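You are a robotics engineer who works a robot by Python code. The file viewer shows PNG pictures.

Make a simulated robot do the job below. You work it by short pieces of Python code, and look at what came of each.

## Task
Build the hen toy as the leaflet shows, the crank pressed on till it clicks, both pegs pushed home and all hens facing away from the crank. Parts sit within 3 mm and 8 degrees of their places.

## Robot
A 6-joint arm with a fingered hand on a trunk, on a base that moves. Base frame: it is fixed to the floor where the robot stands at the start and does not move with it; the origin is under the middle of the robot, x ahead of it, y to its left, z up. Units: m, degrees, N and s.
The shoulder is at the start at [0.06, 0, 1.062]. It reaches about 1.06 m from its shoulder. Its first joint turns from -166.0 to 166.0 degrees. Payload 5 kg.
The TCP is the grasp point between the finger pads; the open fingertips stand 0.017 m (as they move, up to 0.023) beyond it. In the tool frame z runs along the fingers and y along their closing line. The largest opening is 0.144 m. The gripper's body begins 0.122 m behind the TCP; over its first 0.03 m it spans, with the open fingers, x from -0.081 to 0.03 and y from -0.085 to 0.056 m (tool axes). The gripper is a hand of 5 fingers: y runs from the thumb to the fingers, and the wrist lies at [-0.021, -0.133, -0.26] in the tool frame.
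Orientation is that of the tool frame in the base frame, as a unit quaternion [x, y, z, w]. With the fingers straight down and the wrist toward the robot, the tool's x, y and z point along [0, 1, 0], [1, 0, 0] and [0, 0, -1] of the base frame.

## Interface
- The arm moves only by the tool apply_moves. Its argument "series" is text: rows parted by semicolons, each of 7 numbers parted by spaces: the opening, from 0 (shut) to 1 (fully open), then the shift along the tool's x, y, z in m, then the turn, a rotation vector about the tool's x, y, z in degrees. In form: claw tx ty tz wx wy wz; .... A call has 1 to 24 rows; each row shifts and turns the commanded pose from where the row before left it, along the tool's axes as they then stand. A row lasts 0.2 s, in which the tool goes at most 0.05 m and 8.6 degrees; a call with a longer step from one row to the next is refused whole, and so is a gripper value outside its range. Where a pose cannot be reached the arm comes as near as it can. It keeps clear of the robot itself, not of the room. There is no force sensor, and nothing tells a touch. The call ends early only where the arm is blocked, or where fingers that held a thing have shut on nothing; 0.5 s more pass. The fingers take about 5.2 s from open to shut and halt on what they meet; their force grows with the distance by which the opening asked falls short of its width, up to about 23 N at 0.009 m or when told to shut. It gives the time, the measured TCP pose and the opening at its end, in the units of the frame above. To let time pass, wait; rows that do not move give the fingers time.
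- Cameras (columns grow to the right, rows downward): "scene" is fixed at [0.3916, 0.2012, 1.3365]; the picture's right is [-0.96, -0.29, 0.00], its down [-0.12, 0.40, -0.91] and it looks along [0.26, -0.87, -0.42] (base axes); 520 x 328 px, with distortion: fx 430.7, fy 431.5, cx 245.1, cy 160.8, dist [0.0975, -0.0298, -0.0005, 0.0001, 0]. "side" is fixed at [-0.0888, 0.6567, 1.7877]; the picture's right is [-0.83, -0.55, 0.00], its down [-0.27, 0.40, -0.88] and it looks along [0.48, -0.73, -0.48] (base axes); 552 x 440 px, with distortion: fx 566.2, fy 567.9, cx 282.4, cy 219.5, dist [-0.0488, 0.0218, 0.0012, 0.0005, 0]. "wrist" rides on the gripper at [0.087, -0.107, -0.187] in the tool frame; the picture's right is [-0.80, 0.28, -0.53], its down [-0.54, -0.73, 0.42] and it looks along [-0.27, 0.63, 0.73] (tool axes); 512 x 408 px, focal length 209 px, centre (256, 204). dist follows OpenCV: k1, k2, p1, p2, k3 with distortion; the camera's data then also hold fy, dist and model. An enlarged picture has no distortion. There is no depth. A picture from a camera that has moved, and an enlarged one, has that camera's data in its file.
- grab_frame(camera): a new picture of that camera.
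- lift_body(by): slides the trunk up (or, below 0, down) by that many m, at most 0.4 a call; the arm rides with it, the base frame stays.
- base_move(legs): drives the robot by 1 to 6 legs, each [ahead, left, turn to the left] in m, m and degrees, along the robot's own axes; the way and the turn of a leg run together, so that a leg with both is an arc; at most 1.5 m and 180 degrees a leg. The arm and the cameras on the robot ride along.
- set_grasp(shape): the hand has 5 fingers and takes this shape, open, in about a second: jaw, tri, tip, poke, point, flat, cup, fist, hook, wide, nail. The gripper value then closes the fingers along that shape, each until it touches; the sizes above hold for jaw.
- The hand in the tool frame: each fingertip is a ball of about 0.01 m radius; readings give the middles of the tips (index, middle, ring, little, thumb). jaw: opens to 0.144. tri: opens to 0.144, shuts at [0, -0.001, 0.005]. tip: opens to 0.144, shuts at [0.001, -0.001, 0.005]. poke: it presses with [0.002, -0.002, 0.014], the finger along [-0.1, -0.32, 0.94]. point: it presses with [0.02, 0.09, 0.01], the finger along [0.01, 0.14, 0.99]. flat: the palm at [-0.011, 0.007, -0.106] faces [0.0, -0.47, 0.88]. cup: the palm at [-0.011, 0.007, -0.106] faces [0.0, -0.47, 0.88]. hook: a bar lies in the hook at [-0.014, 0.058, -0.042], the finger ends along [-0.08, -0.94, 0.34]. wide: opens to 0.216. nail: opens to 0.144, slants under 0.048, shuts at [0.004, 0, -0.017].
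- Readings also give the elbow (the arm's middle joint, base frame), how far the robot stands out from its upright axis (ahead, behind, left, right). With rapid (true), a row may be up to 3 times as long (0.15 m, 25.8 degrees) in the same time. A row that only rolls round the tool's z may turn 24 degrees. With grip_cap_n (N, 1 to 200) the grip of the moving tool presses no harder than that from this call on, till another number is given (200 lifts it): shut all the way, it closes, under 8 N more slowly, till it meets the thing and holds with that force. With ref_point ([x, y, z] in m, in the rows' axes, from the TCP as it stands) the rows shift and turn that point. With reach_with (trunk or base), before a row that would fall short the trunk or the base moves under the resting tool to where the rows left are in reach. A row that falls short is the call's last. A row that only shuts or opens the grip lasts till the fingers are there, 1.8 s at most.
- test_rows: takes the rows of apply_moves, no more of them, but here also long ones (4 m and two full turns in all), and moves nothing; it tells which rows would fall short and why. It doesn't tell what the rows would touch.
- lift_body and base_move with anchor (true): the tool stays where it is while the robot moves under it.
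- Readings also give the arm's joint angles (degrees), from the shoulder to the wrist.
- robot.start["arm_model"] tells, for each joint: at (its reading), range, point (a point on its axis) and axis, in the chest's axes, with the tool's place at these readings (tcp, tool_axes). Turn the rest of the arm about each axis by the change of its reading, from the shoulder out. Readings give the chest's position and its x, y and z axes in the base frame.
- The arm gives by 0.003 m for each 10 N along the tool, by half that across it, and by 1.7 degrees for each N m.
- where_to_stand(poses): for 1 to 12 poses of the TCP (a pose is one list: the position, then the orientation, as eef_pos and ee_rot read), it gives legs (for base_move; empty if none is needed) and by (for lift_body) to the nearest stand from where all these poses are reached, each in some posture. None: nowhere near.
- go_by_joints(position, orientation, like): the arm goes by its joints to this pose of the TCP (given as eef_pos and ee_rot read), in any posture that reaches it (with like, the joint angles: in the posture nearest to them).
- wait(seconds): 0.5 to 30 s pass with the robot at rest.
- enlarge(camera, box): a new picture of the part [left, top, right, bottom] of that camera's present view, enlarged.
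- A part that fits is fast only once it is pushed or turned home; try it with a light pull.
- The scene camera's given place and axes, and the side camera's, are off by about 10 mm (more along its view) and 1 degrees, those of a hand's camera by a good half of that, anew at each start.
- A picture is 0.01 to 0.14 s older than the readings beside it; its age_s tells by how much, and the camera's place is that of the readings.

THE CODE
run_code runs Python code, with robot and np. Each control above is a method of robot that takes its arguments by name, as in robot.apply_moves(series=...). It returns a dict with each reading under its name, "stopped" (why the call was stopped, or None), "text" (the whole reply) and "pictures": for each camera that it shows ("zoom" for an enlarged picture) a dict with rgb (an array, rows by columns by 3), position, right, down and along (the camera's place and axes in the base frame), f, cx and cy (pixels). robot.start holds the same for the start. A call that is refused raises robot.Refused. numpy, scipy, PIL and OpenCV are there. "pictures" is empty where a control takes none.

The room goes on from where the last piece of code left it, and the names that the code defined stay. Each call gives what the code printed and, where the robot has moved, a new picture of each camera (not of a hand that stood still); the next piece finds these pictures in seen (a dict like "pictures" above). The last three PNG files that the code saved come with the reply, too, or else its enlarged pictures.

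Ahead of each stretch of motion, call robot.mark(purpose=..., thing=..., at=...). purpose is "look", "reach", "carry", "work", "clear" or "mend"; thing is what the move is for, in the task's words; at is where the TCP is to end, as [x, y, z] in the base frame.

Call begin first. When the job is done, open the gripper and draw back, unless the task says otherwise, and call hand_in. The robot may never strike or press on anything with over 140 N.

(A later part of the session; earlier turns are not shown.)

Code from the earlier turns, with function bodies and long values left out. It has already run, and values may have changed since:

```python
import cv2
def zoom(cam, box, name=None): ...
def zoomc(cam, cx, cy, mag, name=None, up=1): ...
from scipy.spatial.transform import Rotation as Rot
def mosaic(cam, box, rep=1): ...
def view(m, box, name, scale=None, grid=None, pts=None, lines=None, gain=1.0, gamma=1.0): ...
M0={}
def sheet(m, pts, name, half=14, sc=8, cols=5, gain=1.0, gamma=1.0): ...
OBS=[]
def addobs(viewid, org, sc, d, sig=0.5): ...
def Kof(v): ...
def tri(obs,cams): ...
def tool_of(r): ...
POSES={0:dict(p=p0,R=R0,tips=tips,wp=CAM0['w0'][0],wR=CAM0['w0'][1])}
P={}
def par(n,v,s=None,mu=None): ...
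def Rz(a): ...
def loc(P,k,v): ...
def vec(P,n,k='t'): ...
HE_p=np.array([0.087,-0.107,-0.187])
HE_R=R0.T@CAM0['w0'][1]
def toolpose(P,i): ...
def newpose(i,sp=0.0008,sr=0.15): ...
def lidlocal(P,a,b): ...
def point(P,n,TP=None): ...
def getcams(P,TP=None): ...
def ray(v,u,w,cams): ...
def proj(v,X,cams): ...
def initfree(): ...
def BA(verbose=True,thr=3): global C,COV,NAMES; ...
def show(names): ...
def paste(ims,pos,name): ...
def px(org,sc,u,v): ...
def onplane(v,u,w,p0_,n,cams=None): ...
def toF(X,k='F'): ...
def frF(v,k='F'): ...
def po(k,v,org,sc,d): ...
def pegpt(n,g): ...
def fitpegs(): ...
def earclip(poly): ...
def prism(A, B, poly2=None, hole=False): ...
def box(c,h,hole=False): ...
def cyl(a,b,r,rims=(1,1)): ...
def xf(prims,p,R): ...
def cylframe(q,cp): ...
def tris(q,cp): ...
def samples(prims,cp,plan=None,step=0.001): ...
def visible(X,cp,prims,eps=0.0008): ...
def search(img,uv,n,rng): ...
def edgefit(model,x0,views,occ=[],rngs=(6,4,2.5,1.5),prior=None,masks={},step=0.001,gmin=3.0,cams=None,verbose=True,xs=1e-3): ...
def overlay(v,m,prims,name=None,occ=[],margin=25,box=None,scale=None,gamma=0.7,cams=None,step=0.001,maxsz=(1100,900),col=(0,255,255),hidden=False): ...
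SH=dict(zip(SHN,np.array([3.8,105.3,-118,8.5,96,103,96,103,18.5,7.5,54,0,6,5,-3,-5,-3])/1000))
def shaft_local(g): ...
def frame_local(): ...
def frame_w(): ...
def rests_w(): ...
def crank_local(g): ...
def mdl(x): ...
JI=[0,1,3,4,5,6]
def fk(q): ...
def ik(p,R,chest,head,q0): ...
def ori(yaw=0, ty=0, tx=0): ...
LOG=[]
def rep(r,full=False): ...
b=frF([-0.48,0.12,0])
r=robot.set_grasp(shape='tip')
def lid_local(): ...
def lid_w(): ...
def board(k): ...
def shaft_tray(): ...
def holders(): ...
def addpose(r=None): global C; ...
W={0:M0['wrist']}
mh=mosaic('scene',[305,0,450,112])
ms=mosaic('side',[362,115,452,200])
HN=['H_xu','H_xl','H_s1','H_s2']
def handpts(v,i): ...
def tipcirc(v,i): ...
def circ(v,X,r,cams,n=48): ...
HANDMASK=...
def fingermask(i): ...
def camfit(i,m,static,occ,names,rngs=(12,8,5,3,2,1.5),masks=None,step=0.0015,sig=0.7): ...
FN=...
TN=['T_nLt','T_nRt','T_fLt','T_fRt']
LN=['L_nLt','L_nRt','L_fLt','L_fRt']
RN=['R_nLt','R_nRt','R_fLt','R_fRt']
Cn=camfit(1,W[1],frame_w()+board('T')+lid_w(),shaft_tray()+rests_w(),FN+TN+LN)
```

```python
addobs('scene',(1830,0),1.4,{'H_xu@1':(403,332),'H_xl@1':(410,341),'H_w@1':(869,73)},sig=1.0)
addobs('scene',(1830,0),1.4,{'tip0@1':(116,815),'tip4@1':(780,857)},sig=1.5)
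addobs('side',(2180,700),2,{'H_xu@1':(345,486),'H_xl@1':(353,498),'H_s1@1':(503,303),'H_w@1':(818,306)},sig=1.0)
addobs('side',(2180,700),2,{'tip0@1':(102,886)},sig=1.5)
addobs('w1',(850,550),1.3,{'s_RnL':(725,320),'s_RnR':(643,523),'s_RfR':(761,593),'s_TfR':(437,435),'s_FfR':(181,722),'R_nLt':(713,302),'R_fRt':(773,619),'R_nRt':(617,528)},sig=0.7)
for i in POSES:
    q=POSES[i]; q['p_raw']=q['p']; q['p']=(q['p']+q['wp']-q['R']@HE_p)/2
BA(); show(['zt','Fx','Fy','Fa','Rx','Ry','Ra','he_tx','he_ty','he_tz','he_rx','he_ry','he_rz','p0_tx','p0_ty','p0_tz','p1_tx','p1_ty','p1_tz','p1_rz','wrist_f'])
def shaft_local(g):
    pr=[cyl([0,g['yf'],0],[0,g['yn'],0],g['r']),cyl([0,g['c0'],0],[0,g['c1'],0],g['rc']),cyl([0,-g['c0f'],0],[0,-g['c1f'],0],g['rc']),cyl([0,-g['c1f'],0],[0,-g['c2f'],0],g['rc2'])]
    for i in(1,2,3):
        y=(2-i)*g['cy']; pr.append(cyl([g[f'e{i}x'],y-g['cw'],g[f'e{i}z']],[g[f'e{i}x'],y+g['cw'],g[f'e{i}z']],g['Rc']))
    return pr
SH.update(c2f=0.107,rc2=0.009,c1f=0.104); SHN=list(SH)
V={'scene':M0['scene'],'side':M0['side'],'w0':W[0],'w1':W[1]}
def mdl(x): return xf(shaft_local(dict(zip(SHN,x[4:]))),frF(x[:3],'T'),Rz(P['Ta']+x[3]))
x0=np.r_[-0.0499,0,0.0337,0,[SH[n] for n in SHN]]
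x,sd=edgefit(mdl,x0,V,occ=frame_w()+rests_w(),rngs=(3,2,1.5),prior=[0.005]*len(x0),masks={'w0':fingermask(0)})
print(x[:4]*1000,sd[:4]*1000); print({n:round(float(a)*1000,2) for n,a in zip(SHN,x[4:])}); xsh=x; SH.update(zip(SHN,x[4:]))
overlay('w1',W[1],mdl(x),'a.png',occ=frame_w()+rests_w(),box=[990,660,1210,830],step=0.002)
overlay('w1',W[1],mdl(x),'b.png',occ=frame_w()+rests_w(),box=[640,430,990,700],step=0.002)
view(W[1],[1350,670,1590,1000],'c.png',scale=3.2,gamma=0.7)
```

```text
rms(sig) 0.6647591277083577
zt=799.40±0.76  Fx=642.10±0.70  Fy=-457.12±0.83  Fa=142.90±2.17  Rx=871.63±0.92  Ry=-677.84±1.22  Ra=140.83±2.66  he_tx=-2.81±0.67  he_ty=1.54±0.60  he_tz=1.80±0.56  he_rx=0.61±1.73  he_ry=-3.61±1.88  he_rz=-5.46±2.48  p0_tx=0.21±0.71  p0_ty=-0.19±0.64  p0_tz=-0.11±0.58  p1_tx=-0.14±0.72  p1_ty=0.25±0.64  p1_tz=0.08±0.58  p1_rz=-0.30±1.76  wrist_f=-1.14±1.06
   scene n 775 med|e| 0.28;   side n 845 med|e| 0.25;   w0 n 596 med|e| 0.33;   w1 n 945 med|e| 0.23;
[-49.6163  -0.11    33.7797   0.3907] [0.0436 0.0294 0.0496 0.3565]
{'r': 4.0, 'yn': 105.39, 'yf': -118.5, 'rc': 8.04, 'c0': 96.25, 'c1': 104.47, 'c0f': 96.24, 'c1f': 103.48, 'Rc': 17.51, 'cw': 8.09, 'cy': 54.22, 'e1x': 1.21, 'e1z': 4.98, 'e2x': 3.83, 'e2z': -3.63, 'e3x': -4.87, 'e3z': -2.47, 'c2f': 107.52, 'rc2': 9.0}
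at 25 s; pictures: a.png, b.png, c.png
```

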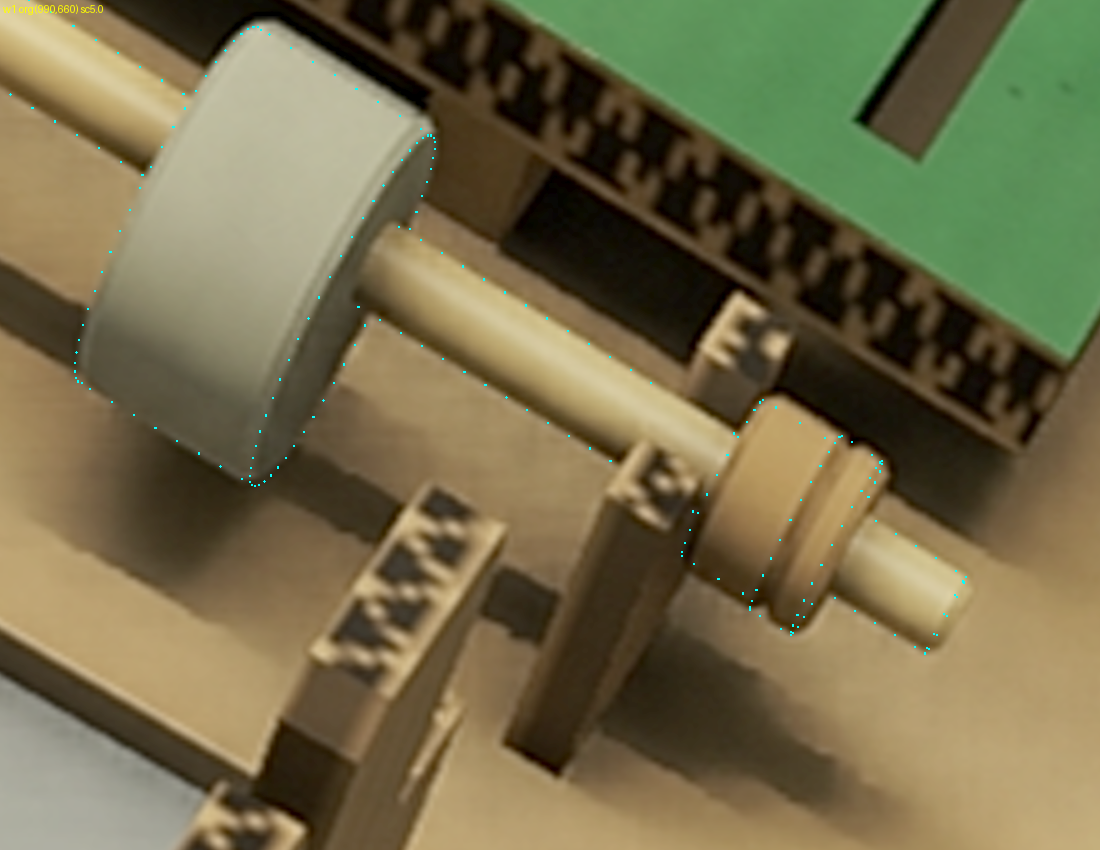

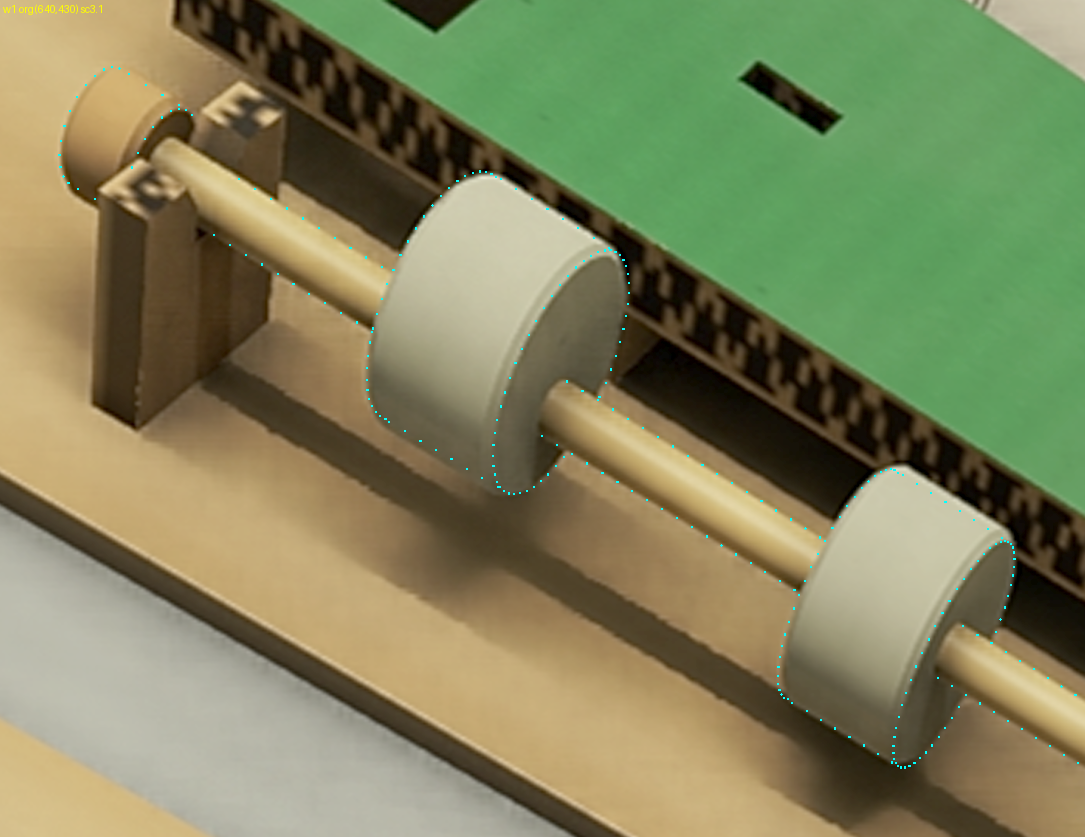

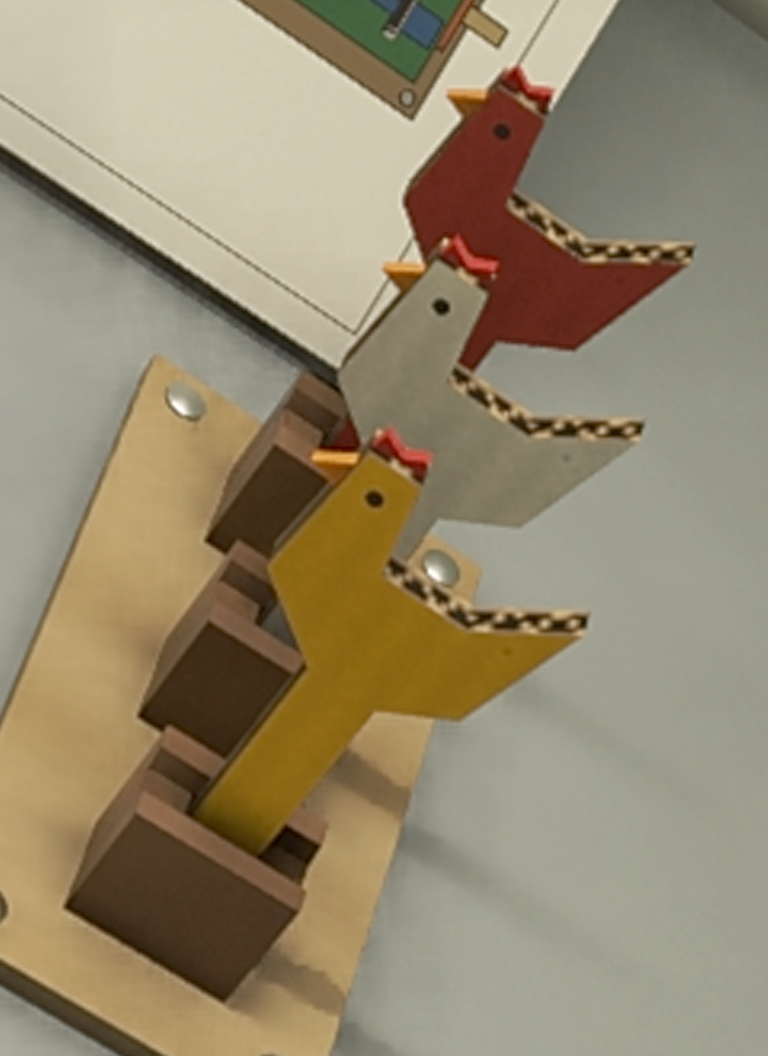

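```python
from scipy.spatial.transform import Slerp
CMD=list(toolpose(P,1)); CLAW=1.0
def dense(wps,rad=0.04):
    ps=[w[0] for w in wps]; Rs=Rot.from_matrix([w[1] for w in wps]); n=len(wps); sl=Slerp(np.arange(n),Rs)
    L=[np.linalg.norm(ps[i+1]-ps[i]) for i in range(n-1)]
    rr=[0]+[min(wps[i][2] if len(wps[i])>2 else rad,0.5*L[i-1],0.5*L[i]) for i in range(1,n-1)]+[0]
    Pp=[];U=[]
    for i in range(n-1):
        a=rr[i]/max(L[i],1e-9); b=1-rr[i+1]/max(L[i],1e-9)
        for t in np.linspace(a,b,60): Pp.append(ps[i]+t*(ps[i+1]-ps[i]));U.append(i+t)
        if i<n-2 and rr[i+1]>0:
            c=rr[i+1]/L[i+1]; A=Pp[-1];B=ps[i+1];D=ps[i+1]+c*(ps[i+2]-ps[i+1])
            for t in np.linspace(0,1,30)[1:]: Pp.append((1-t)**2*A+2*t*(1-t)*B+t*t*D);U.append((1-t)**2*(i+b)+2*t*(1-t)*(i+1)+t*t*(i+1+c))
    return np.array(Pp),np.clip(U,0,n-1),sl
def plan(wps,v=0.035,w=6.5,start=None,nmin=1,rad=0.04):
    Pp,U,sl=dense([tuple(start or CMD)]+list(wps),rad); Rr=sl(U)
    ds=np.maximum(np.linalg.norm(np.diff(Pp,axis=0),axis=1)/v,np.degrees((Rr[1:]*Rr[:-1].inv()).magnitude())/w)+1e-9; S=np.r_[0,np.cumsum(ds)]
    N=max(nmin,1)
    while True:
        k=np.arange(N); sp=np.minimum(1,np.minimum((k+1)/3.,(N-k)/3.))
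        if sp.sum()>=S[-1]: break
        N+=1
    s=np.cumsum(sp)/sp.sum()*S[-1]
    return [(np.array([np.interp(a,S,Pp[:,j]) for j in range(3)]),sl(min(np.interp(a,S,U),U[-1])).as_matrix()) for a in s]
def torows(poses,claws,start=None):
    p,R=start or CMD; rows=[]
    if np.isscalar(claws): claws=[claws]*len(poses)
    for (q,Q),c in zip(poses,claws):
        rows.append(' '.join(['%.4f'%c]+['%.6f'%a for a in R.T@(q-p)]+['%.4f'%a for a in np.degrees(Rot.from_matrix(R.T@Q).as_rotvec())])); p,R=q,Q
    return rows
def test(poses,claw=None):
    r=robot.test_rows(series='; '.join(torows(poses,CLAW if claw is None else claw))); print('TEST',r['text'][:600])
def qs(poses,every=1):
    q=LOG[-1]['joint angles']; out=[]
    for p,R in poses[::every]:
        q,e,_=ik(p,R,np.array(LOG[-1]['chest position']),-0.0063,q); out.append(np.r_[q[JI],e*1000])
    return np.array(out).round(0)
def run(poses,claws=None,**kw):
    global CMD,CLAW
    if claws is None: claws=CLAW
    if np.isscalar(claws): claws=[claws]*len(poses)
    for k in range(0,len(poses),24):
        ps=poses[k:k+24]; cl=claws[k:k+24]
        r=robot.apply_moves(series='; '.join(torows(ps,cl)),**kw); CMD=list(ps[-1]); CLAW=cl[-1]; rep(r)
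        p,R=tool_of(r); e=(p-CMD[0])@Rz(P['Fa'])*1000; print('   rows',len(ps),'read-cmd',e.round(1),(np.degrees(Rot.from_matrix(R@CMD[1].T).as_rotvec())@Rz(P['Fa'])).round(2))
        if r['stopped'] or np.linalg.norm(e)>12: print(r['text']); raise RuntimeError('move did not end as planned')
    return r
def mark(purpose,thing,p): robot.mark(purpose=purpose,thing=thing,at=[round(float(a),4) for a in p])
def camc(): return frF(xsh[:3]+[SH['e2x'],0,SH['e2z']],'T')
Rg=ori(0,22); pg=camc()-Rg@[0,0,0.007]; pre=pg-Rg@[0,0,0.035]
poses=plan([(frF([0.07,-0.02,0.22]),Rg,0.09),(pre,Rg)],nmin=20)
print(len(poses)); print(qs(poses,2)); test(poses,0.3)
test([(frF([0.003,0,0.14]),Rg),(frF([0.003,0,0.054]),Rg)])
```

```text
20
[[  74.  -11.   87.   -1.  113. -107.    0.]
 [  69.  -16.   93.    4.  106. -101.    0.]
 [  62.  -20.   99.   10.   97.  -94.    0.]
 [  53.  -23.  104.   15.   87.  -86.    0.]
 [  44.  -25.  108.   19.   77.  -79.    0.]
 [  35.  -25.  112.   23.   65.  -72.    0.]
 [  27.  -24.  116.   30.   53.  -69.    0.]
 [  20.  -21.  119.   35.   41.  -66.    0.]
 [  17.  -17.  124.   45.   32.  -72.    0.]
 [  15.  -13.  126.   59.   25.  -82.    0.]]
TEST would fall short: row 10, 11, 12, 13, 14, 15, 16, 17, 18, 19, 20 (row 10: the arm would meet the robot's body; short by 0.026 m and 2.0 degrees; another posture of the arm reaches the last pose; with reach_with the robot looks for a place from which the rows are in reach)
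fingertips at the last pose, as now bent (base frame): [[0.846, -0.425, 0.896], [0.743, -0.454, 0.929], [0.737, -0.477, 0.938], [0.734, -0.494, 0.945], [0.695, -0.447, 0.835]]
TEST would fall short: row 1, 2 (row 1: the arm would meet the robot's body; short by 0.239 m and 15.0 degrees; no clear posture reaches the last pose from here; it does with the base 0.0 m ahead and 0.1 to the left; it does with the tool turned by [-2.0, 15.0, 0.0] degrees about the base axes; with reach_with the robot looks for a place from which the rows are in reach)
fingertips at the last pose, as now bent (base frame): [[0.721, -0.443, 0.88], [0.618, -0.472, 0.914], [0.612, -0.495, 0.923], [0.609, -0.513, 0.93], [0.57, -0.466, 0.82]]
at 28 s; pictures: scene, wrist, side
```

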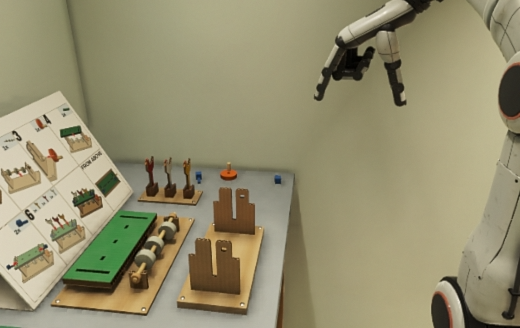

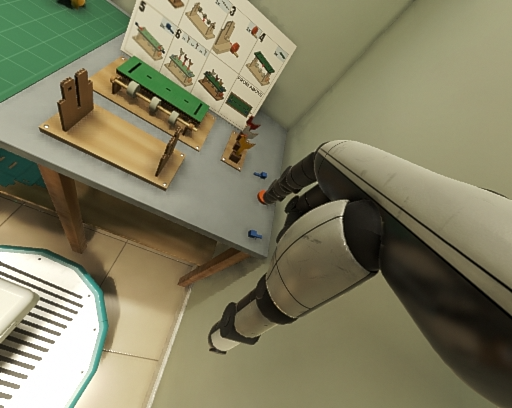

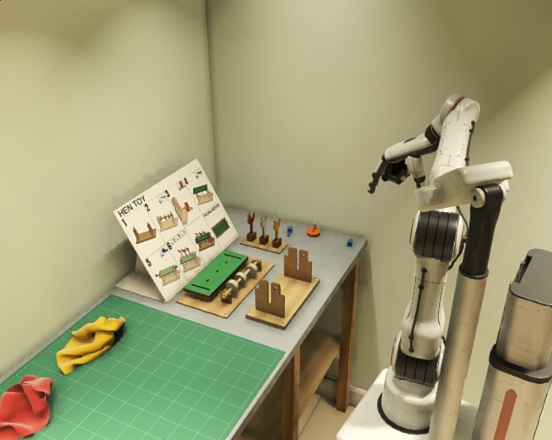

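```python
a=zoomc('side',470,200,2,'a.png',2)
def tst(poses,claw=None):
    r=robot.test_rows(series='; '.join(torows(poses,CLAW if claw is None else claw))); return r['text'].split('\n')[0]
chest=np.array(LOG[-1]['chest position'])
def fkw(q):
    p,R,_=fk(q); return chest+Rz(-0.0063)@p,Rz(-0.0063)@R
qn=np.array(LOG[-1]['joint angles'])
for q1 in(70,60,50,40,30,20,10,0):
    qa=np.array([q1,-5,0,110,20,60,-80.]); seq=[qn+(qa-qn)*t for t in(0.25,0.5,0.75,1)]+[qa+[0,-2*k,0,0,0,0,0] for k in range(1,20)]
    s=tst([fkw(q) for q in seq]); 
    import re; m_=re.search(r'row (\d+)',s); print(q1, seq[int(m_.group(1))-1][1] if m_ else None, s[s.find('('):][:70])
```

```text
70 -25.0 (row 14: the arm would meet the robot's body; short by 0.011 m and 1.0
60 -25.0 (row 14: the arm would meet the robot's body; short by 0.003 m and 0.0
50 -27.0 (row 15: the arm would meet the robot's body; short by 0.017 m and 2.0
40 -25.0 (row 14: the arm would meet the robot's body; short by 0.006 m and 1.0
30 -27.0 (row 15: the arm would meet the robot's body; short by 0.02 m and 2.0 
20 -27.0 (row 15: the arm would meet the robot's body; short by 0.015 m and 2.0
10 -27.0 (row 15: the arm would meet the robot's body; short by 0.014 m and 1.0
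0 -27.0 (row 15: the arm would meet the robot's body; short by 0.006 m and 1.0
at 32 s; pictures: scene, wrist, side, a.png
```

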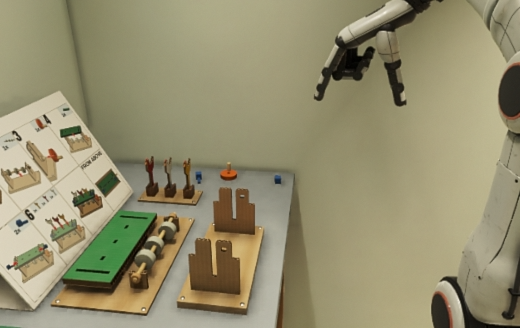

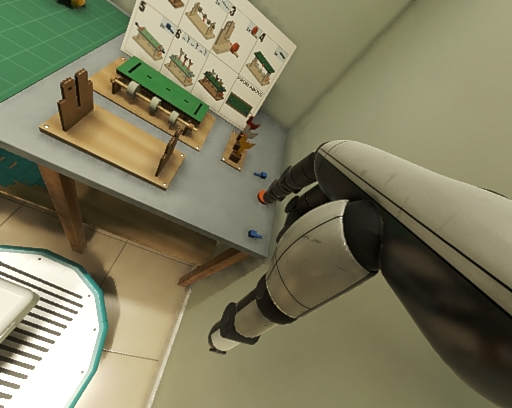

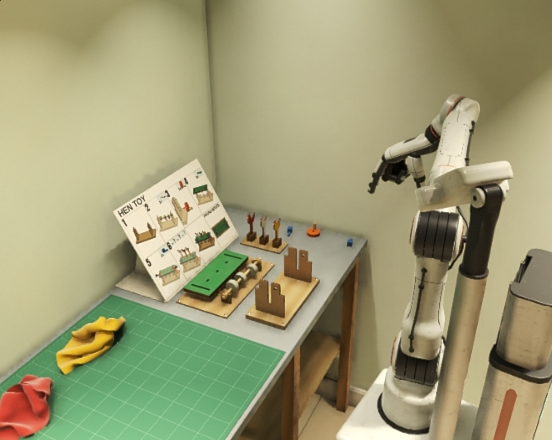

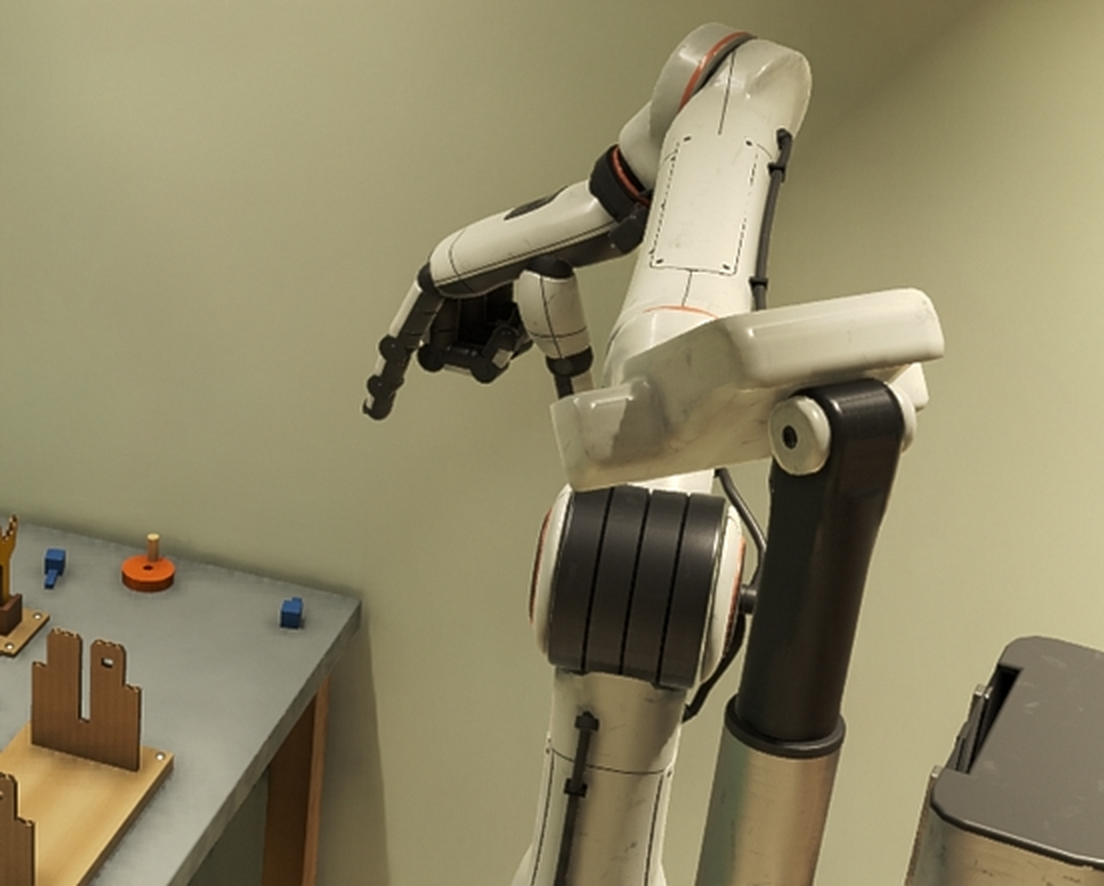

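```python
KEY={'shaft pre':([0.13,0,0.07],ori(0,22)),'shaft pick':([0.145,0,0.035],ori(0,22)),'shaft over0':([0,0,0.14],ori(0,0)),'shaft put0':([0,0,0.055],ori(0,0)),'shaft over22':([0,0,0.14],ori(0,22)),'shaft put22':([0,0,0.055],ori(0,22)),'crank pick':([0.073,-0.40,0.028],ori(7,0,-45)),'crank put':([0,-0.135,0.04],ori(0,0,45)),
 'lid pick':([0.226,0,0.03],ori()),'lid over':([0,0,0.15],ori()),'peg1':([0.153,-0.365,0.016],ori(16,0,-20)),'peg1 put':([-0.018,-0.107,0.117],ori(0,0,-20)),'peg2':([-0.068,-0.37,0.016],ori(11,0,-20)),'peg2 put':([-0.018,0.107,0.117],ori(0,0,-20)),'peg2 over':([-0.018,0.0,0.16],ori(0,0,-20)),
 'red':([0.244,-0.252,0.09],ori()),'hen over':([0,0.054,0.2],ori())}
for dx,dy in((0,0),(-0.06,0),(-0.10,-0.03)):
  for cz in(0.843,0.95,1.02,1.08):
    ch=np.r_[chest[:2]+(Rz(P['Fa'])@[dx,dy,0])[:2],cz]; s=''
    for k,(p,R) in KEY.items():
        q,e,pts=ik(frF(p),R,ch,0,[20,10,0,90,30,45,-80]); s+=f"{k}:{q[1]:.0f},{q[3]:.0f},{q[5]:.0f}{'!' if e>1e-3 else ''}  "
    print(dx,dy,cz,s)
```

```text
0 0 0.843 shaft pre:-12,127,24  shaft pick:-7,128,22  shaft over0:-22,115,63  shaft put0:-21,127,50  shaft over22:-35,134,46  shaft put22:-32,144,38  crank pick:13,105,14  crank put:19,99,100  lid pick:14,93,43  lid over:-22,114,65  peg1:30,74,55  peg1 put:-23,121,48  peg2:9,103,57  peg2 put:-29,125,62  peg2 over:-29,119,59  red:38,51,74  hen over:-24,109,71  
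0 0 0.95 shaft pre:-3,134,25  shaft pick:4,134,27  shaft over0:-20,129,46  shaft put0:-15,137,32  shaft over22:-31,146,36  shaft put22:-17,147,36!  crank pick:21,108,11!  crank put:27,104,90  lid pick:20,101,28  lid over:-20,128,48  peg1:35,82,43  peg1 put:-20,133,30  peg2:16,110,46  peg2 put:-26,138,46  peg2 over:-29,134,41  red:38,65,57  hen over:-25,124,53  
0 0 1.02 shaft pre:7,137,32  shaft pick:14,135,36  shaft over0:-16,136,34  shaft put0:-7,142,22  shaft over22:-19,147,36!  shaft put22:-2,147,40!  crank pick:28,111,-20  crank put:34,104,85  lid pick:26,104,19  lid over:-17,135,36  peg1:40,84,37  peg1 put:-14,140,16  peg2:23,112,40  peg2 put:-21,145,36  peg2 over:-25,141,29  red:41,71,49  hen over:-23,133,41  
0 0 1.08 shaft pre:16,137,41!  shaft pick:23,133,42!  shaft over0:-10,140,25  shaft put0:2,144,18  shaft over22:-8,147,38!  shaft put22:11,147,49!  crank pick:35,111,-27  crank put:41,103,81  lid pick:32,105,13  lid over:-11,140,26  peg1:45,84,33  peg1 put:-7,143,5  peg2:30,113,38  peg2 put:-12,147,30!  peg2 over:-19,146,18  red:44,73,43  hen over:-19,139,31  
-0.06 0 0.843 shaft pre:-3,118,21  shaft pick:2,118,19  shaft over0:-13,108,60  shaft put0:-12,119,46  shaft over22:-26,128,37  shaft put22:-22,137,30  crank pick:19,96,12  crank put:24,91,96  lid pick:24,80,47  lid over:-13,107,61  peg1:39,61,57  peg1 put:-14,114,46  peg2:14,98,53  peg2 put:-19,118,58  peg2 over:-20,112,56  red:60,12,91!  hen over:-15,101,68  
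-0.06 0 0.95 shaft pre:6,125,21  shaft pick:11,124,24  shaft over0:-11,121,43  shaft put0:-5,128,29  shaft over22:-20,139,28  shaft put22:-11,145,30  crank pick:27,101,7!  crank put:32,96,88  lid pick:29,88,32  lid over:-11,120,44  peg1:42,70,44  peg1 put:-11,126,28  peg2:20,105,42  peg2 put:-16,130,42  peg2 over:-18,126,39  red:49,46,64  hen over:-15,117,50  
-0.06 0 1.02 shaft pre:14,127,29  shaft pick:20,125,32  shaft over0:-7,127,32  shaft put0:2,133,19  shaft over22:-13,145,29  shaft put22:1,147,38!  crank pick:33,103,-15  crank put:39,97,83  lid pick:34,91,24  lid over:-7,127,33  peg1:47,72,38  peg1 put:-5,131,15  peg2:26,107,37  peg2 put:-10,136,33  peg2 over:-14,133,27  red:51,54,55  hen over:-13,125,39  
-0.06 0 1.08 shaft pre:22,128,36  shaft pick:28,124,39!  shaft over0:-1,131,23  shaft put0:10,134,15  shaft over22:-4,147,35!  shaft put22:11,146,46!  crank pick:40,102,-21  crank put:45,96,80  lid pick:39,92,17  lid over:-2,131,24  peg1:52,73,34  peg1 put:1,134,4  peg2:33,107,34  peg2 put:-3,139,27  peg2 over:-9,137,18  red:54,57,48  hen over:-9,130,28  
-0.1 -0.03 0.843 shaft pre:2,113,16  shaft pick:6,113,14  shaft over0:-8,104,58  shaft put0:-7,114,44  shaft over22:-21,125,30  shaft put22:-18,134,21  crank pick:21,94,12  crank put:25,91,91  lid pick:30,71,50  lid over:-8,102,59  peg1:41,57,56  peg1 put:-10,110,46  peg2:13,98,49  peg2 put:-12,111,59  peg2 over:-14,107,57  red:61,12,87!  hen over:-9,96,66  
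-0.1 -0.03 0.95 shaft pre:10,120,17  shaft pick:15,118,19  shaft over0:-6,117,40  shaft put0:-1,124,27  shaft over22:-16,136,20  shaft put22:-7,142,24  crank pick:28,99,-4  crank put:32,96,83  lid pick:34,80,35  lid over:-7,116,42  peg1:44,66,43  peg1 put:-7,122,28  peg2:20,105,38  peg2 put:-8,123,44  peg2 over:-12,120,40  red:55,36,67  hen over:-10,112,48  
-0.1 -0.03 1.02 shaft pre:17,122,25  shaft pick:23,120,28  shaft over0:-2,123,29  shaft put0:6,128,16  shaft over22:-9,141,22  shaft put22:4,144,35  crank pick:35,100,-12  crank put:39,96,79  lid pick:38,83,26  lid over:-3,122,31  peg1:49,69,36  peg1 put:-1,127,16  peg2:26,107,32  peg2 put:-3,129,36  peg2 over:-8,127,30  red:56,45,57  hen over:-7,119,37  
-0.1 -0.03 1.08 shaft pre:25,122,32  shaft pick:31,118,34!  shaft over0:3,127,20  shaft put0:13,129,11  shaft over22:-0,143,30  shaft put22:14,142,42!  crank pick:41,100,-19  crank put:45,95,76  lid pick:43,84,19  lid over:2,126,21  peg1:54,70,32  peg1 put:5,130,6  peg2:32,108,30  peg2 put:3,132,30  peg2 over:-3,131,22  red:58,49,50  hen over:-4,125,27
at 32 s; pictures: none, as the robot has not moved
```

```python
KEY.update({'red up':([0.244,-0.252,0.16],ori()),'red up-10':([0.244,-0.252,0.16],ori(0,0,-10)),'hen over-10':([0,0.054,0.2],ori(0,0,-10)),'crank pick-15':([0.073,-0.40,0.028],ori(-15,0,-45)),'crank up-15':([0.06,-0.36,0.08],ori(-15,0,-45))})
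for dx,dy,cz in((-0.06,-0.03,0.90),(-0.07,-0.06,0.90),(-0.07,-0.09,0.88),(-0.075,-0.12,0.843)):
    ch=np.r_[chest[:2]+(Rz(P['Fa'])@[dx,dy,0])[:2],cz]; s=''
    for k,(p,R) in KEY.items():
        q,e,pts=ik(frF(p),R,ch,0,[20,10,0,90,10,45,-60]); s+=f"{k}:{q[1]:.0f},{q[3]:.0f},{q[4]:.0f},{q[5]:.0f}{'!' if e>1e-3 else ''}  "
    print(dx,dy,cz,s)
```

```text
-0.06 -0.03 0.9 shaft pre:-0,124,92,16  shaft pick:5,123,112,17  shaft over0:-14,117,3,49  shaft put0:-11,126,12,35  shaft over22:-26,136,51,27  shaft put22:-20,144,89,23  crank pick:20,104,72,4  crank put:24,100,33,88  lid pick:25,87,2,38  lid over:-14,116,2,51  peg1:36,73,22,46  peg1 put:-15,122,-14,37  peg2:13,107,36,44  peg2 put:-17,124,-50,53  peg2 over:-20,120,-34,49  red:45,46,3,68  hen over:-17,111,-8,58  red up:50,28,-4,83  red up-10:41,43,-8,69  hen over-10:-17,111,-25,57  crank pick-15:24,98,-82,26  crank up-15:16,101,-74,30  
-0.07 -0.06 0.9 shaft pre:0,123,98,11  shaft pick:5,123,123,13  shaft over0:-14,117,-1,48  shaft put0:-10,126,7,34  shaft over22:-26,136,45,21  shaft put22:-20,144,96,16  crank pick:18,106,61,1  crank put:22,103,36,85  lid pick:26,85,-1,37  lid over:-14,115,-2,50  peg1:34,76,22,44  peg1 put:-15,122,-20,37  peg2:10,111,37,42  peg2 put:-14,121,-53,55  peg2 over:-18,119,-39,51  red:43,49,3,65  hen over:-16,110,-12,57  red up:47,34,-4,79  red up-10:40,45,-9,68  hen over-10:-16,110,-29,58  crank pick-15:23,99,-84,29  crank up-15:15,102,-76,34  
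-0.07 -0.09 0.88 shaft pre:-2,123,82,7  shaft pick:3,122,124,8  shaft over0:-15,115,-7,51  shaft put0:-12,125,-0,36  shaft over22:-28,135,26,20  shaft put22:-23,144,83,10  crank pick:14,108,-43,3  crank put:18,107,37,84  lid pick:24,85,-5,40  lid over:-15,114,-7,52  peg1:30,79,20,43  peg1 put:-17,121,-26,42  peg2:5,114,34,41  peg2 put:-13,117,-55,61  peg2 over:-18,116,-43,57  red:40,52,1,65  hen over:-15,107,-17,60  red up:44,36,-5,79  red up-10:38,46,-12,69  hen over-10:-15,107,-33,62  crank pick-15:19,101,-81,32  crank up-15:12,103,-75,38  
-0.075 -0.12 0.843 shaft pre:-4,119,18,7  shaft pick:0,119,63,3  shaft over0:-15,110,-13,56  shaft put0:-13,120,-8,42  shaft over22:-29,130,4,23  shaft put22:-26,140,24,9  crank pick:10,108,-37,9  crank put:12,108,37,83  lid pick:24,80,-10,45  lid over:-15,108,-13,58  peg1:27,79,15,45  peg1 put:-17,116,-31,50  peg2:-0,114,28,44  peg2 put:-10,110,-57,68  peg2 over:-16,109,-46,65  red:39,49,-2,69  hen over:-14,100,-22,66  red up:45,28,-10,87  red up-10:38,40,-16,76  hen over-10:-13,99,-37,70  crank pick-15:16,100,-76,37  crank up-15:9,101,-71,43
at 32 s; pictures: none, as the robot has not moved
```

```python
d=Rz(P['Fa']+0.0063)@[-0.062,-0.03,0]
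mark('reach','camshaft',pg)
r=robot.base_move(legs=[[float(d[0]),float(d[1]),0]]); rep(r); print(r['chest axes'])
def addpose(r=None,cmd=None):
    global C
    r=r or LOG[-1]; i=max(POSES)+1; p,R=tool_of(r); w=robot.grab_frame(camera='wrist')['pictures']['wrist']
    wR=np.array([w['right'],w['down'],w['along']]).T
    Rm=Rot.from_matrix([R,wR@HE_R.T]).mean().as_matrix(); pm=(p+w['position']-Rm@HE_p)/2
    POSES[i]=dict(p=pm,R=Rm,p_raw=p,tips=np.array(r['fingertips']),wp=np.array(w['position']),wR=wR,q=r['joint angles'],chest=r['chest position'],cmd=(CMD[0].copy(),CMD[1].copy())); newpose(i); C=getcams(P)
    print('pose',i,'cam in tool',(R.T@(w['position']-p)*1000).round(1),'rot diff',np.degrees(Rot.from_matrix(wR@(R@HE_R).T).as_rotvec()).round(2))
    return i
i=addpose(); W[i]=mosaic('wrist',[50,35,270,185])
Cn=camfit(i,W[i],frame_w()+board('T')+lid_w()+board('R'),shaft_tray()+rests_w()+holders(),FN+TN+LN+RN)
BA(); show(['zt','Fx','Fy','Fa','he_tx','he_ty','he_tz']+[f'p{i}_{k}{a}' for k in 'tr' for a in 'xyz'])
CMD=list(toolpose(P,i))
Rg=ori(0,22); pg=camc()-Rg@[0,0,0.007]; pre=pg-Rg@[0,0,0.035]
poses=plan([(frF([0.08,-0.02,0.2]),ori(0,15),0.09),(pre,Rg)],nmin=20)
print(len(poses)); print(qs(poses,2)); print(tst(poses,0.3))
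```

```text
t 33.4 stop None F [-304.8 -270.3  279.3] gap 0.1359 q [75.9, -10.6, 0.0, 85.9, -2.0, 114.5, -107.9] chest [0.0963, -0.4407, 0.842]
   tips [[0.3, 81.6, 4.1], [-12.5, -5.0, -67.0], [-35.0, -10.5, -78.7], [-51.9, -12.2, -87.2], [0.5, -83.4, 2.6]]
[[1.0, 0.0046, -0.0002], [-0.0046, 1.0, 0.0001], [0.0002, -0.0001, 1.0]]
pose 2 cam in tool [  88.1 -107.3 -187.5] rot diff [-0.01  0.15 -0.04]
   w2 n 3610 med|e| 0.26;
  camfit [ 0.41  0.8   0.05  1.25 -1.4   0.28] [0.09 0.1  0.12 0.17 0.17 0.13]
rms(sig) 0.6324642089444429
zt=799.53±0.68  Fx=642.17±0.66  Fy=-456.65±0.72  Fa=143.55±1.92  he_tx=-2.83±0.60  he_ty=1.59±0.54  he_tz=1.83±0.52  p2_tx=-0.35±0.57  p2_ty=-0.62±0.52  p2_tz=-0.08±0.53  p2_rx=-0.88±1.55  p2_ry=1.02±1.46  p2_rz=-0.14±1.48
20
[[  74.  -11.   87.   -1.  113. -106.    0.]
 [  67.  -15.   93.    3.  106.  -99.    0.]
 [  58.  -19.   98.    7.   96.  -89.    0.]
 [  47.  -21.  102.   10.   86.  -79.    0.]
 [  37.  -21.  104.   12.   75.  -69.    0.]
 [  27.  -19.  105.   13.   65.  -60.    0.]
 [  19.  -16.  105.   13.   55.  -51.    0.]
 [  12.  -12.  107.   16.   43.  -47.    0.]
 [   9.   -9.  113.   28.   29.  -50.    0.]
 [   7.   -5.  118.   51.   19.  -68.    0.]]
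every row is in reach
at 41 s; pictures: scene, wrist, side, 145_zoom.png, 146_zoom.png, 147_zoom.png
```

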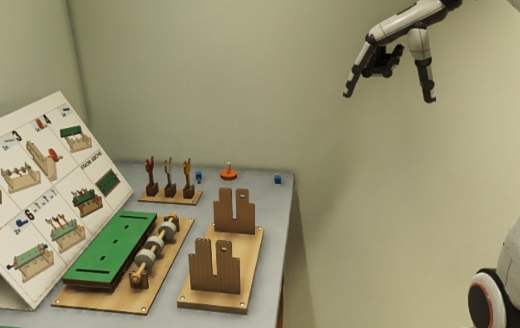

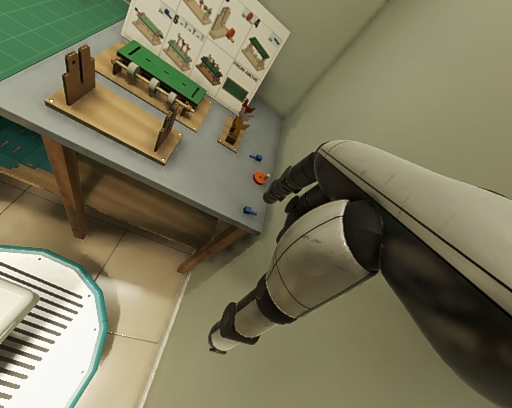

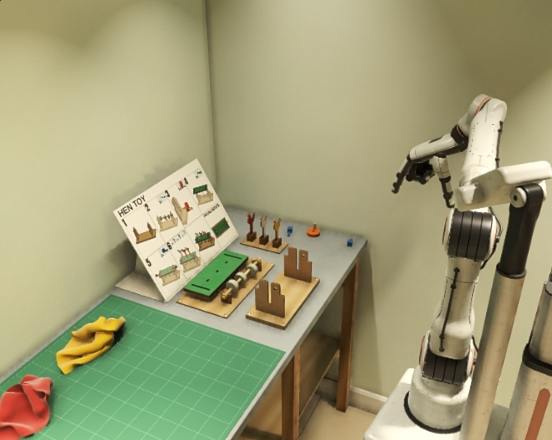

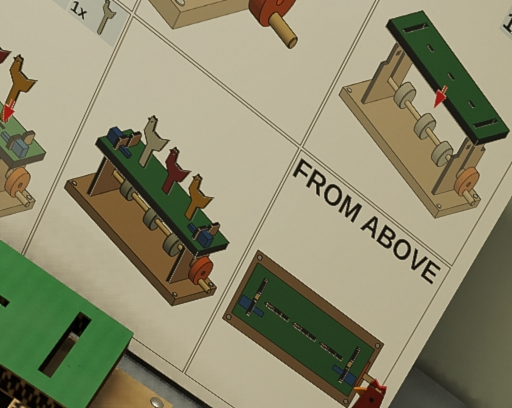

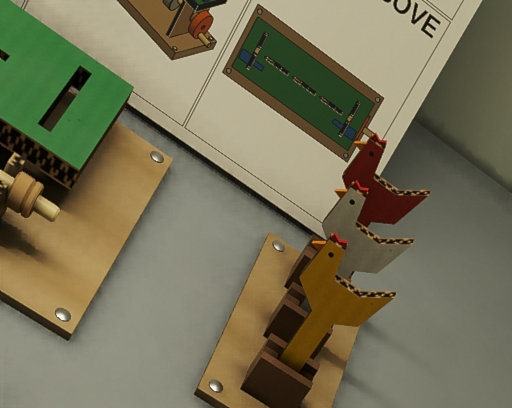

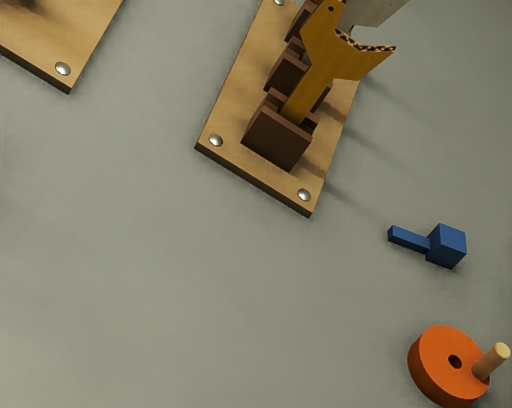

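```python
def merge(a,b):
    k=(a['img'].sum(2)==0); k=cv2.dilate(k.astype(np.uint8),np.ones((5,5),np.uint8))>0; k&=b['img'].sum(2)>0; a['img'][k]=b['img'][k]; return a
W[2]=merge(mosaic('wrist',[215,145,300,222]),W[2])
r=run(poses,0.044/0.144)
i=addpose(); W[i]=mosaic('wrist',[100,130,330,330])
view(W[i],[600,780,1980,1980],'a.png',scale=0.7,gamma=0.7,lines=tipcirc(f'w{i}',i))
```

```text
t 50.5 stop None F [129.6   3.2  70. ] gap 0.0423 q [7.1, -4.4, 0.0, 119.4, 59.0, 16.7, -74.7] chest [0.0966, -0.4405, 0.842]
   tips [[0.1, 32.9, 6.5], [-12.1, -4.8, -67.0], [-35.0, -10.5, -78.7], [-51.8, -11.0, -87.4], [0.1, -33.3, 3.5]]
   rows 20 read-cmd [0.4 3.1 0.9] [-0.22 -0.3  -0.  ]
pose 3 cam in tool [  85.9 -106.  -186.6] rot diff [-0.05  0.26  0.03]
at 50 s; pictures: scene, wrist, side, a.png
```

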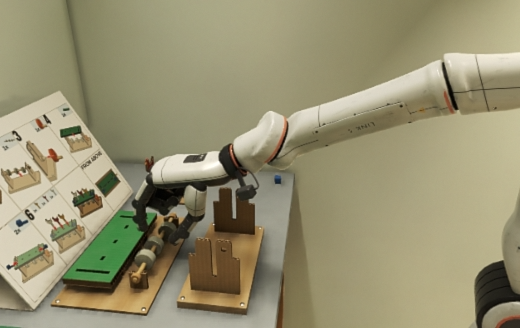

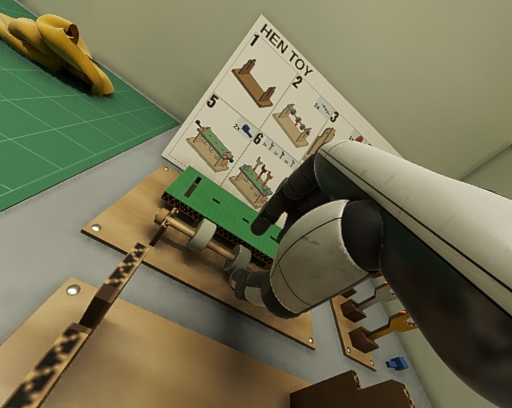

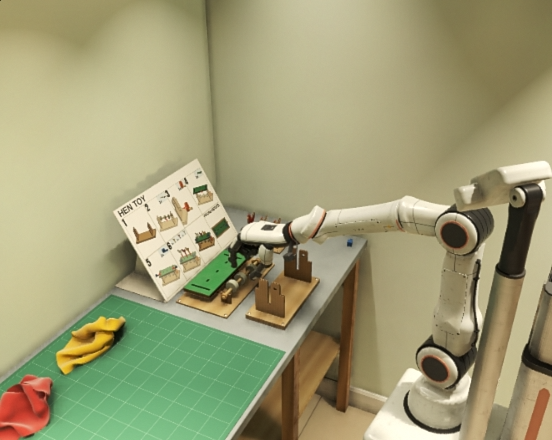

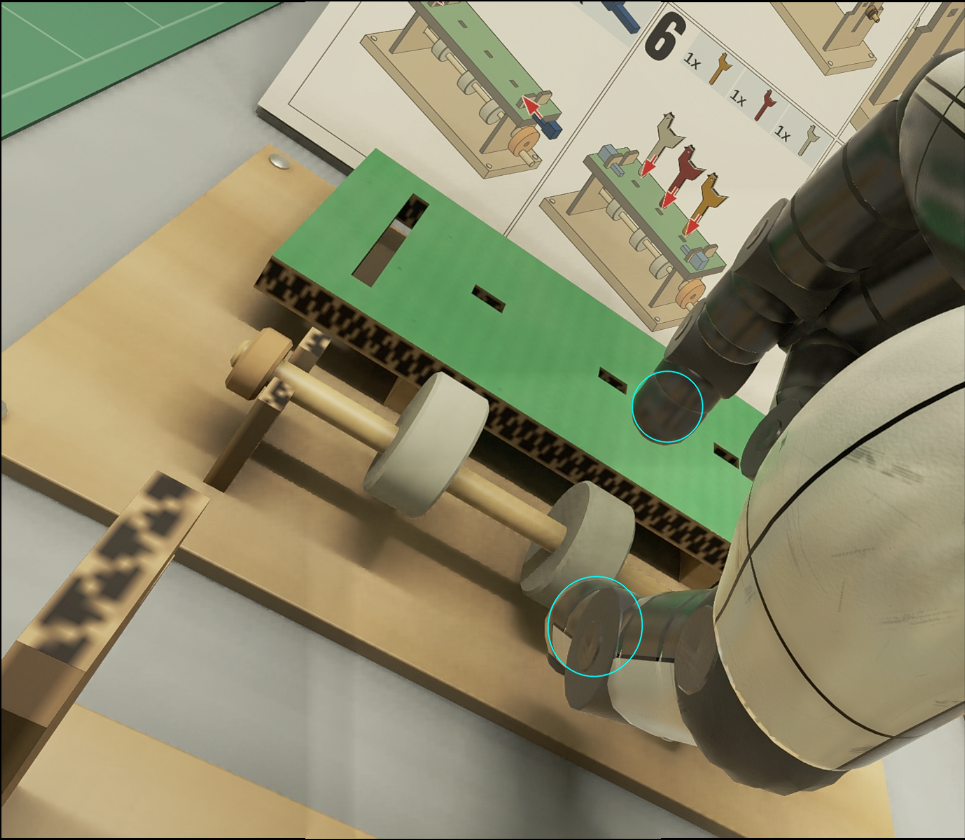

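```python
HANDMASK=[np.array([(325,138),(313,150),(314,180),(288,195),(272,245),(262,290),(265,325),(285,330),(360,300),(440,408),(512,420),(512,190),(420,160),(350,136)])*6]
W[3]=merge(W[3],mosaic('wrist',[40,215,130,340])); W[3]=merge(W[3],mosaic('wrist',[285,320,420,408]))
Cn=camfit(3,W[3],frame_w()+board('T')+lid_w(),shaft_tray()+rests_w()+holders(),FN+TN+LN,rngs=(20,14,10,6,4,2,1.5))
BA(); show(['zt','Fx','Fy','Fa','he_tx','he_ty','he_tz','he_rx','he_ry','he_rz']+[f'p{i}_{k}{a}' for k in 'tr' for a in 'xyz'])
def status(i):
    p,R=toolpose(P,i); c=POSES[i]['cmd']; print('tool F',(toF(p)*1000).round(2),'act-cmd',((p-c[0])@Rz(P['Fa'])*1000).round(2),(np.degrees(Rot.from_matrix(R@c[1].T).as_rotvec())@Rz(P['Fa'])).round(2))
status(3)
mh=mosaic('scene',[120,135,270,260])
view(mh,[720,810,1620,1560],'a.png',scale=1.3,gamma=0.6,pts={**handpts('scene',3),'w':proj('scene',point(P,'H_w@3'),C),'cam':proj('scene',C['w3'][0],C)},lines=tipcirc('scene',3))
overlay('w3',W[3],frame_w()+board('T')+lid_w(),'b.png',occ=shaft_tray()+rests_w(),step=0.003,box=[240,900,2400,2448])
print('cam F',toF(C['w3'][0]))
```

```text
w3 n 1277 med|e| 0.32;
  camfit [-0.76 -1.38  0.08  1.22  0.11  1.02] [0.03 0.02 0.06 0.13 0.19 0.09]
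rms(sig) 0.6162912378975985
zt=799.60±0.57  Fx=642.00±0.53  Fy=-457.04±0.54  Fa=143.01±1.41  he_tx=-2.70±0.52  he_ty=1.75±0.46  he_tz=1.97±0.46  he_rx=1.00±1.28  he_ry=-4.48±1.34  he_rz=-5.33±1.75  p3_tx=0.45±0.54  p3_ty=0.54±0.60  p3_tz=0.06±0.46  p3_rx=-0.99±1.37  p3_ry=-0.12±1.31  p3_rz=-0.82±1.31
tool F [130.77   3.63  69.77] act-cmd [1.34 3.01 0.75] [-0.28 -0.17 -0.03]
cam F [-0.0365  0.0886  0.201 ]
at 50 s; pictures: a.png, b.png
```

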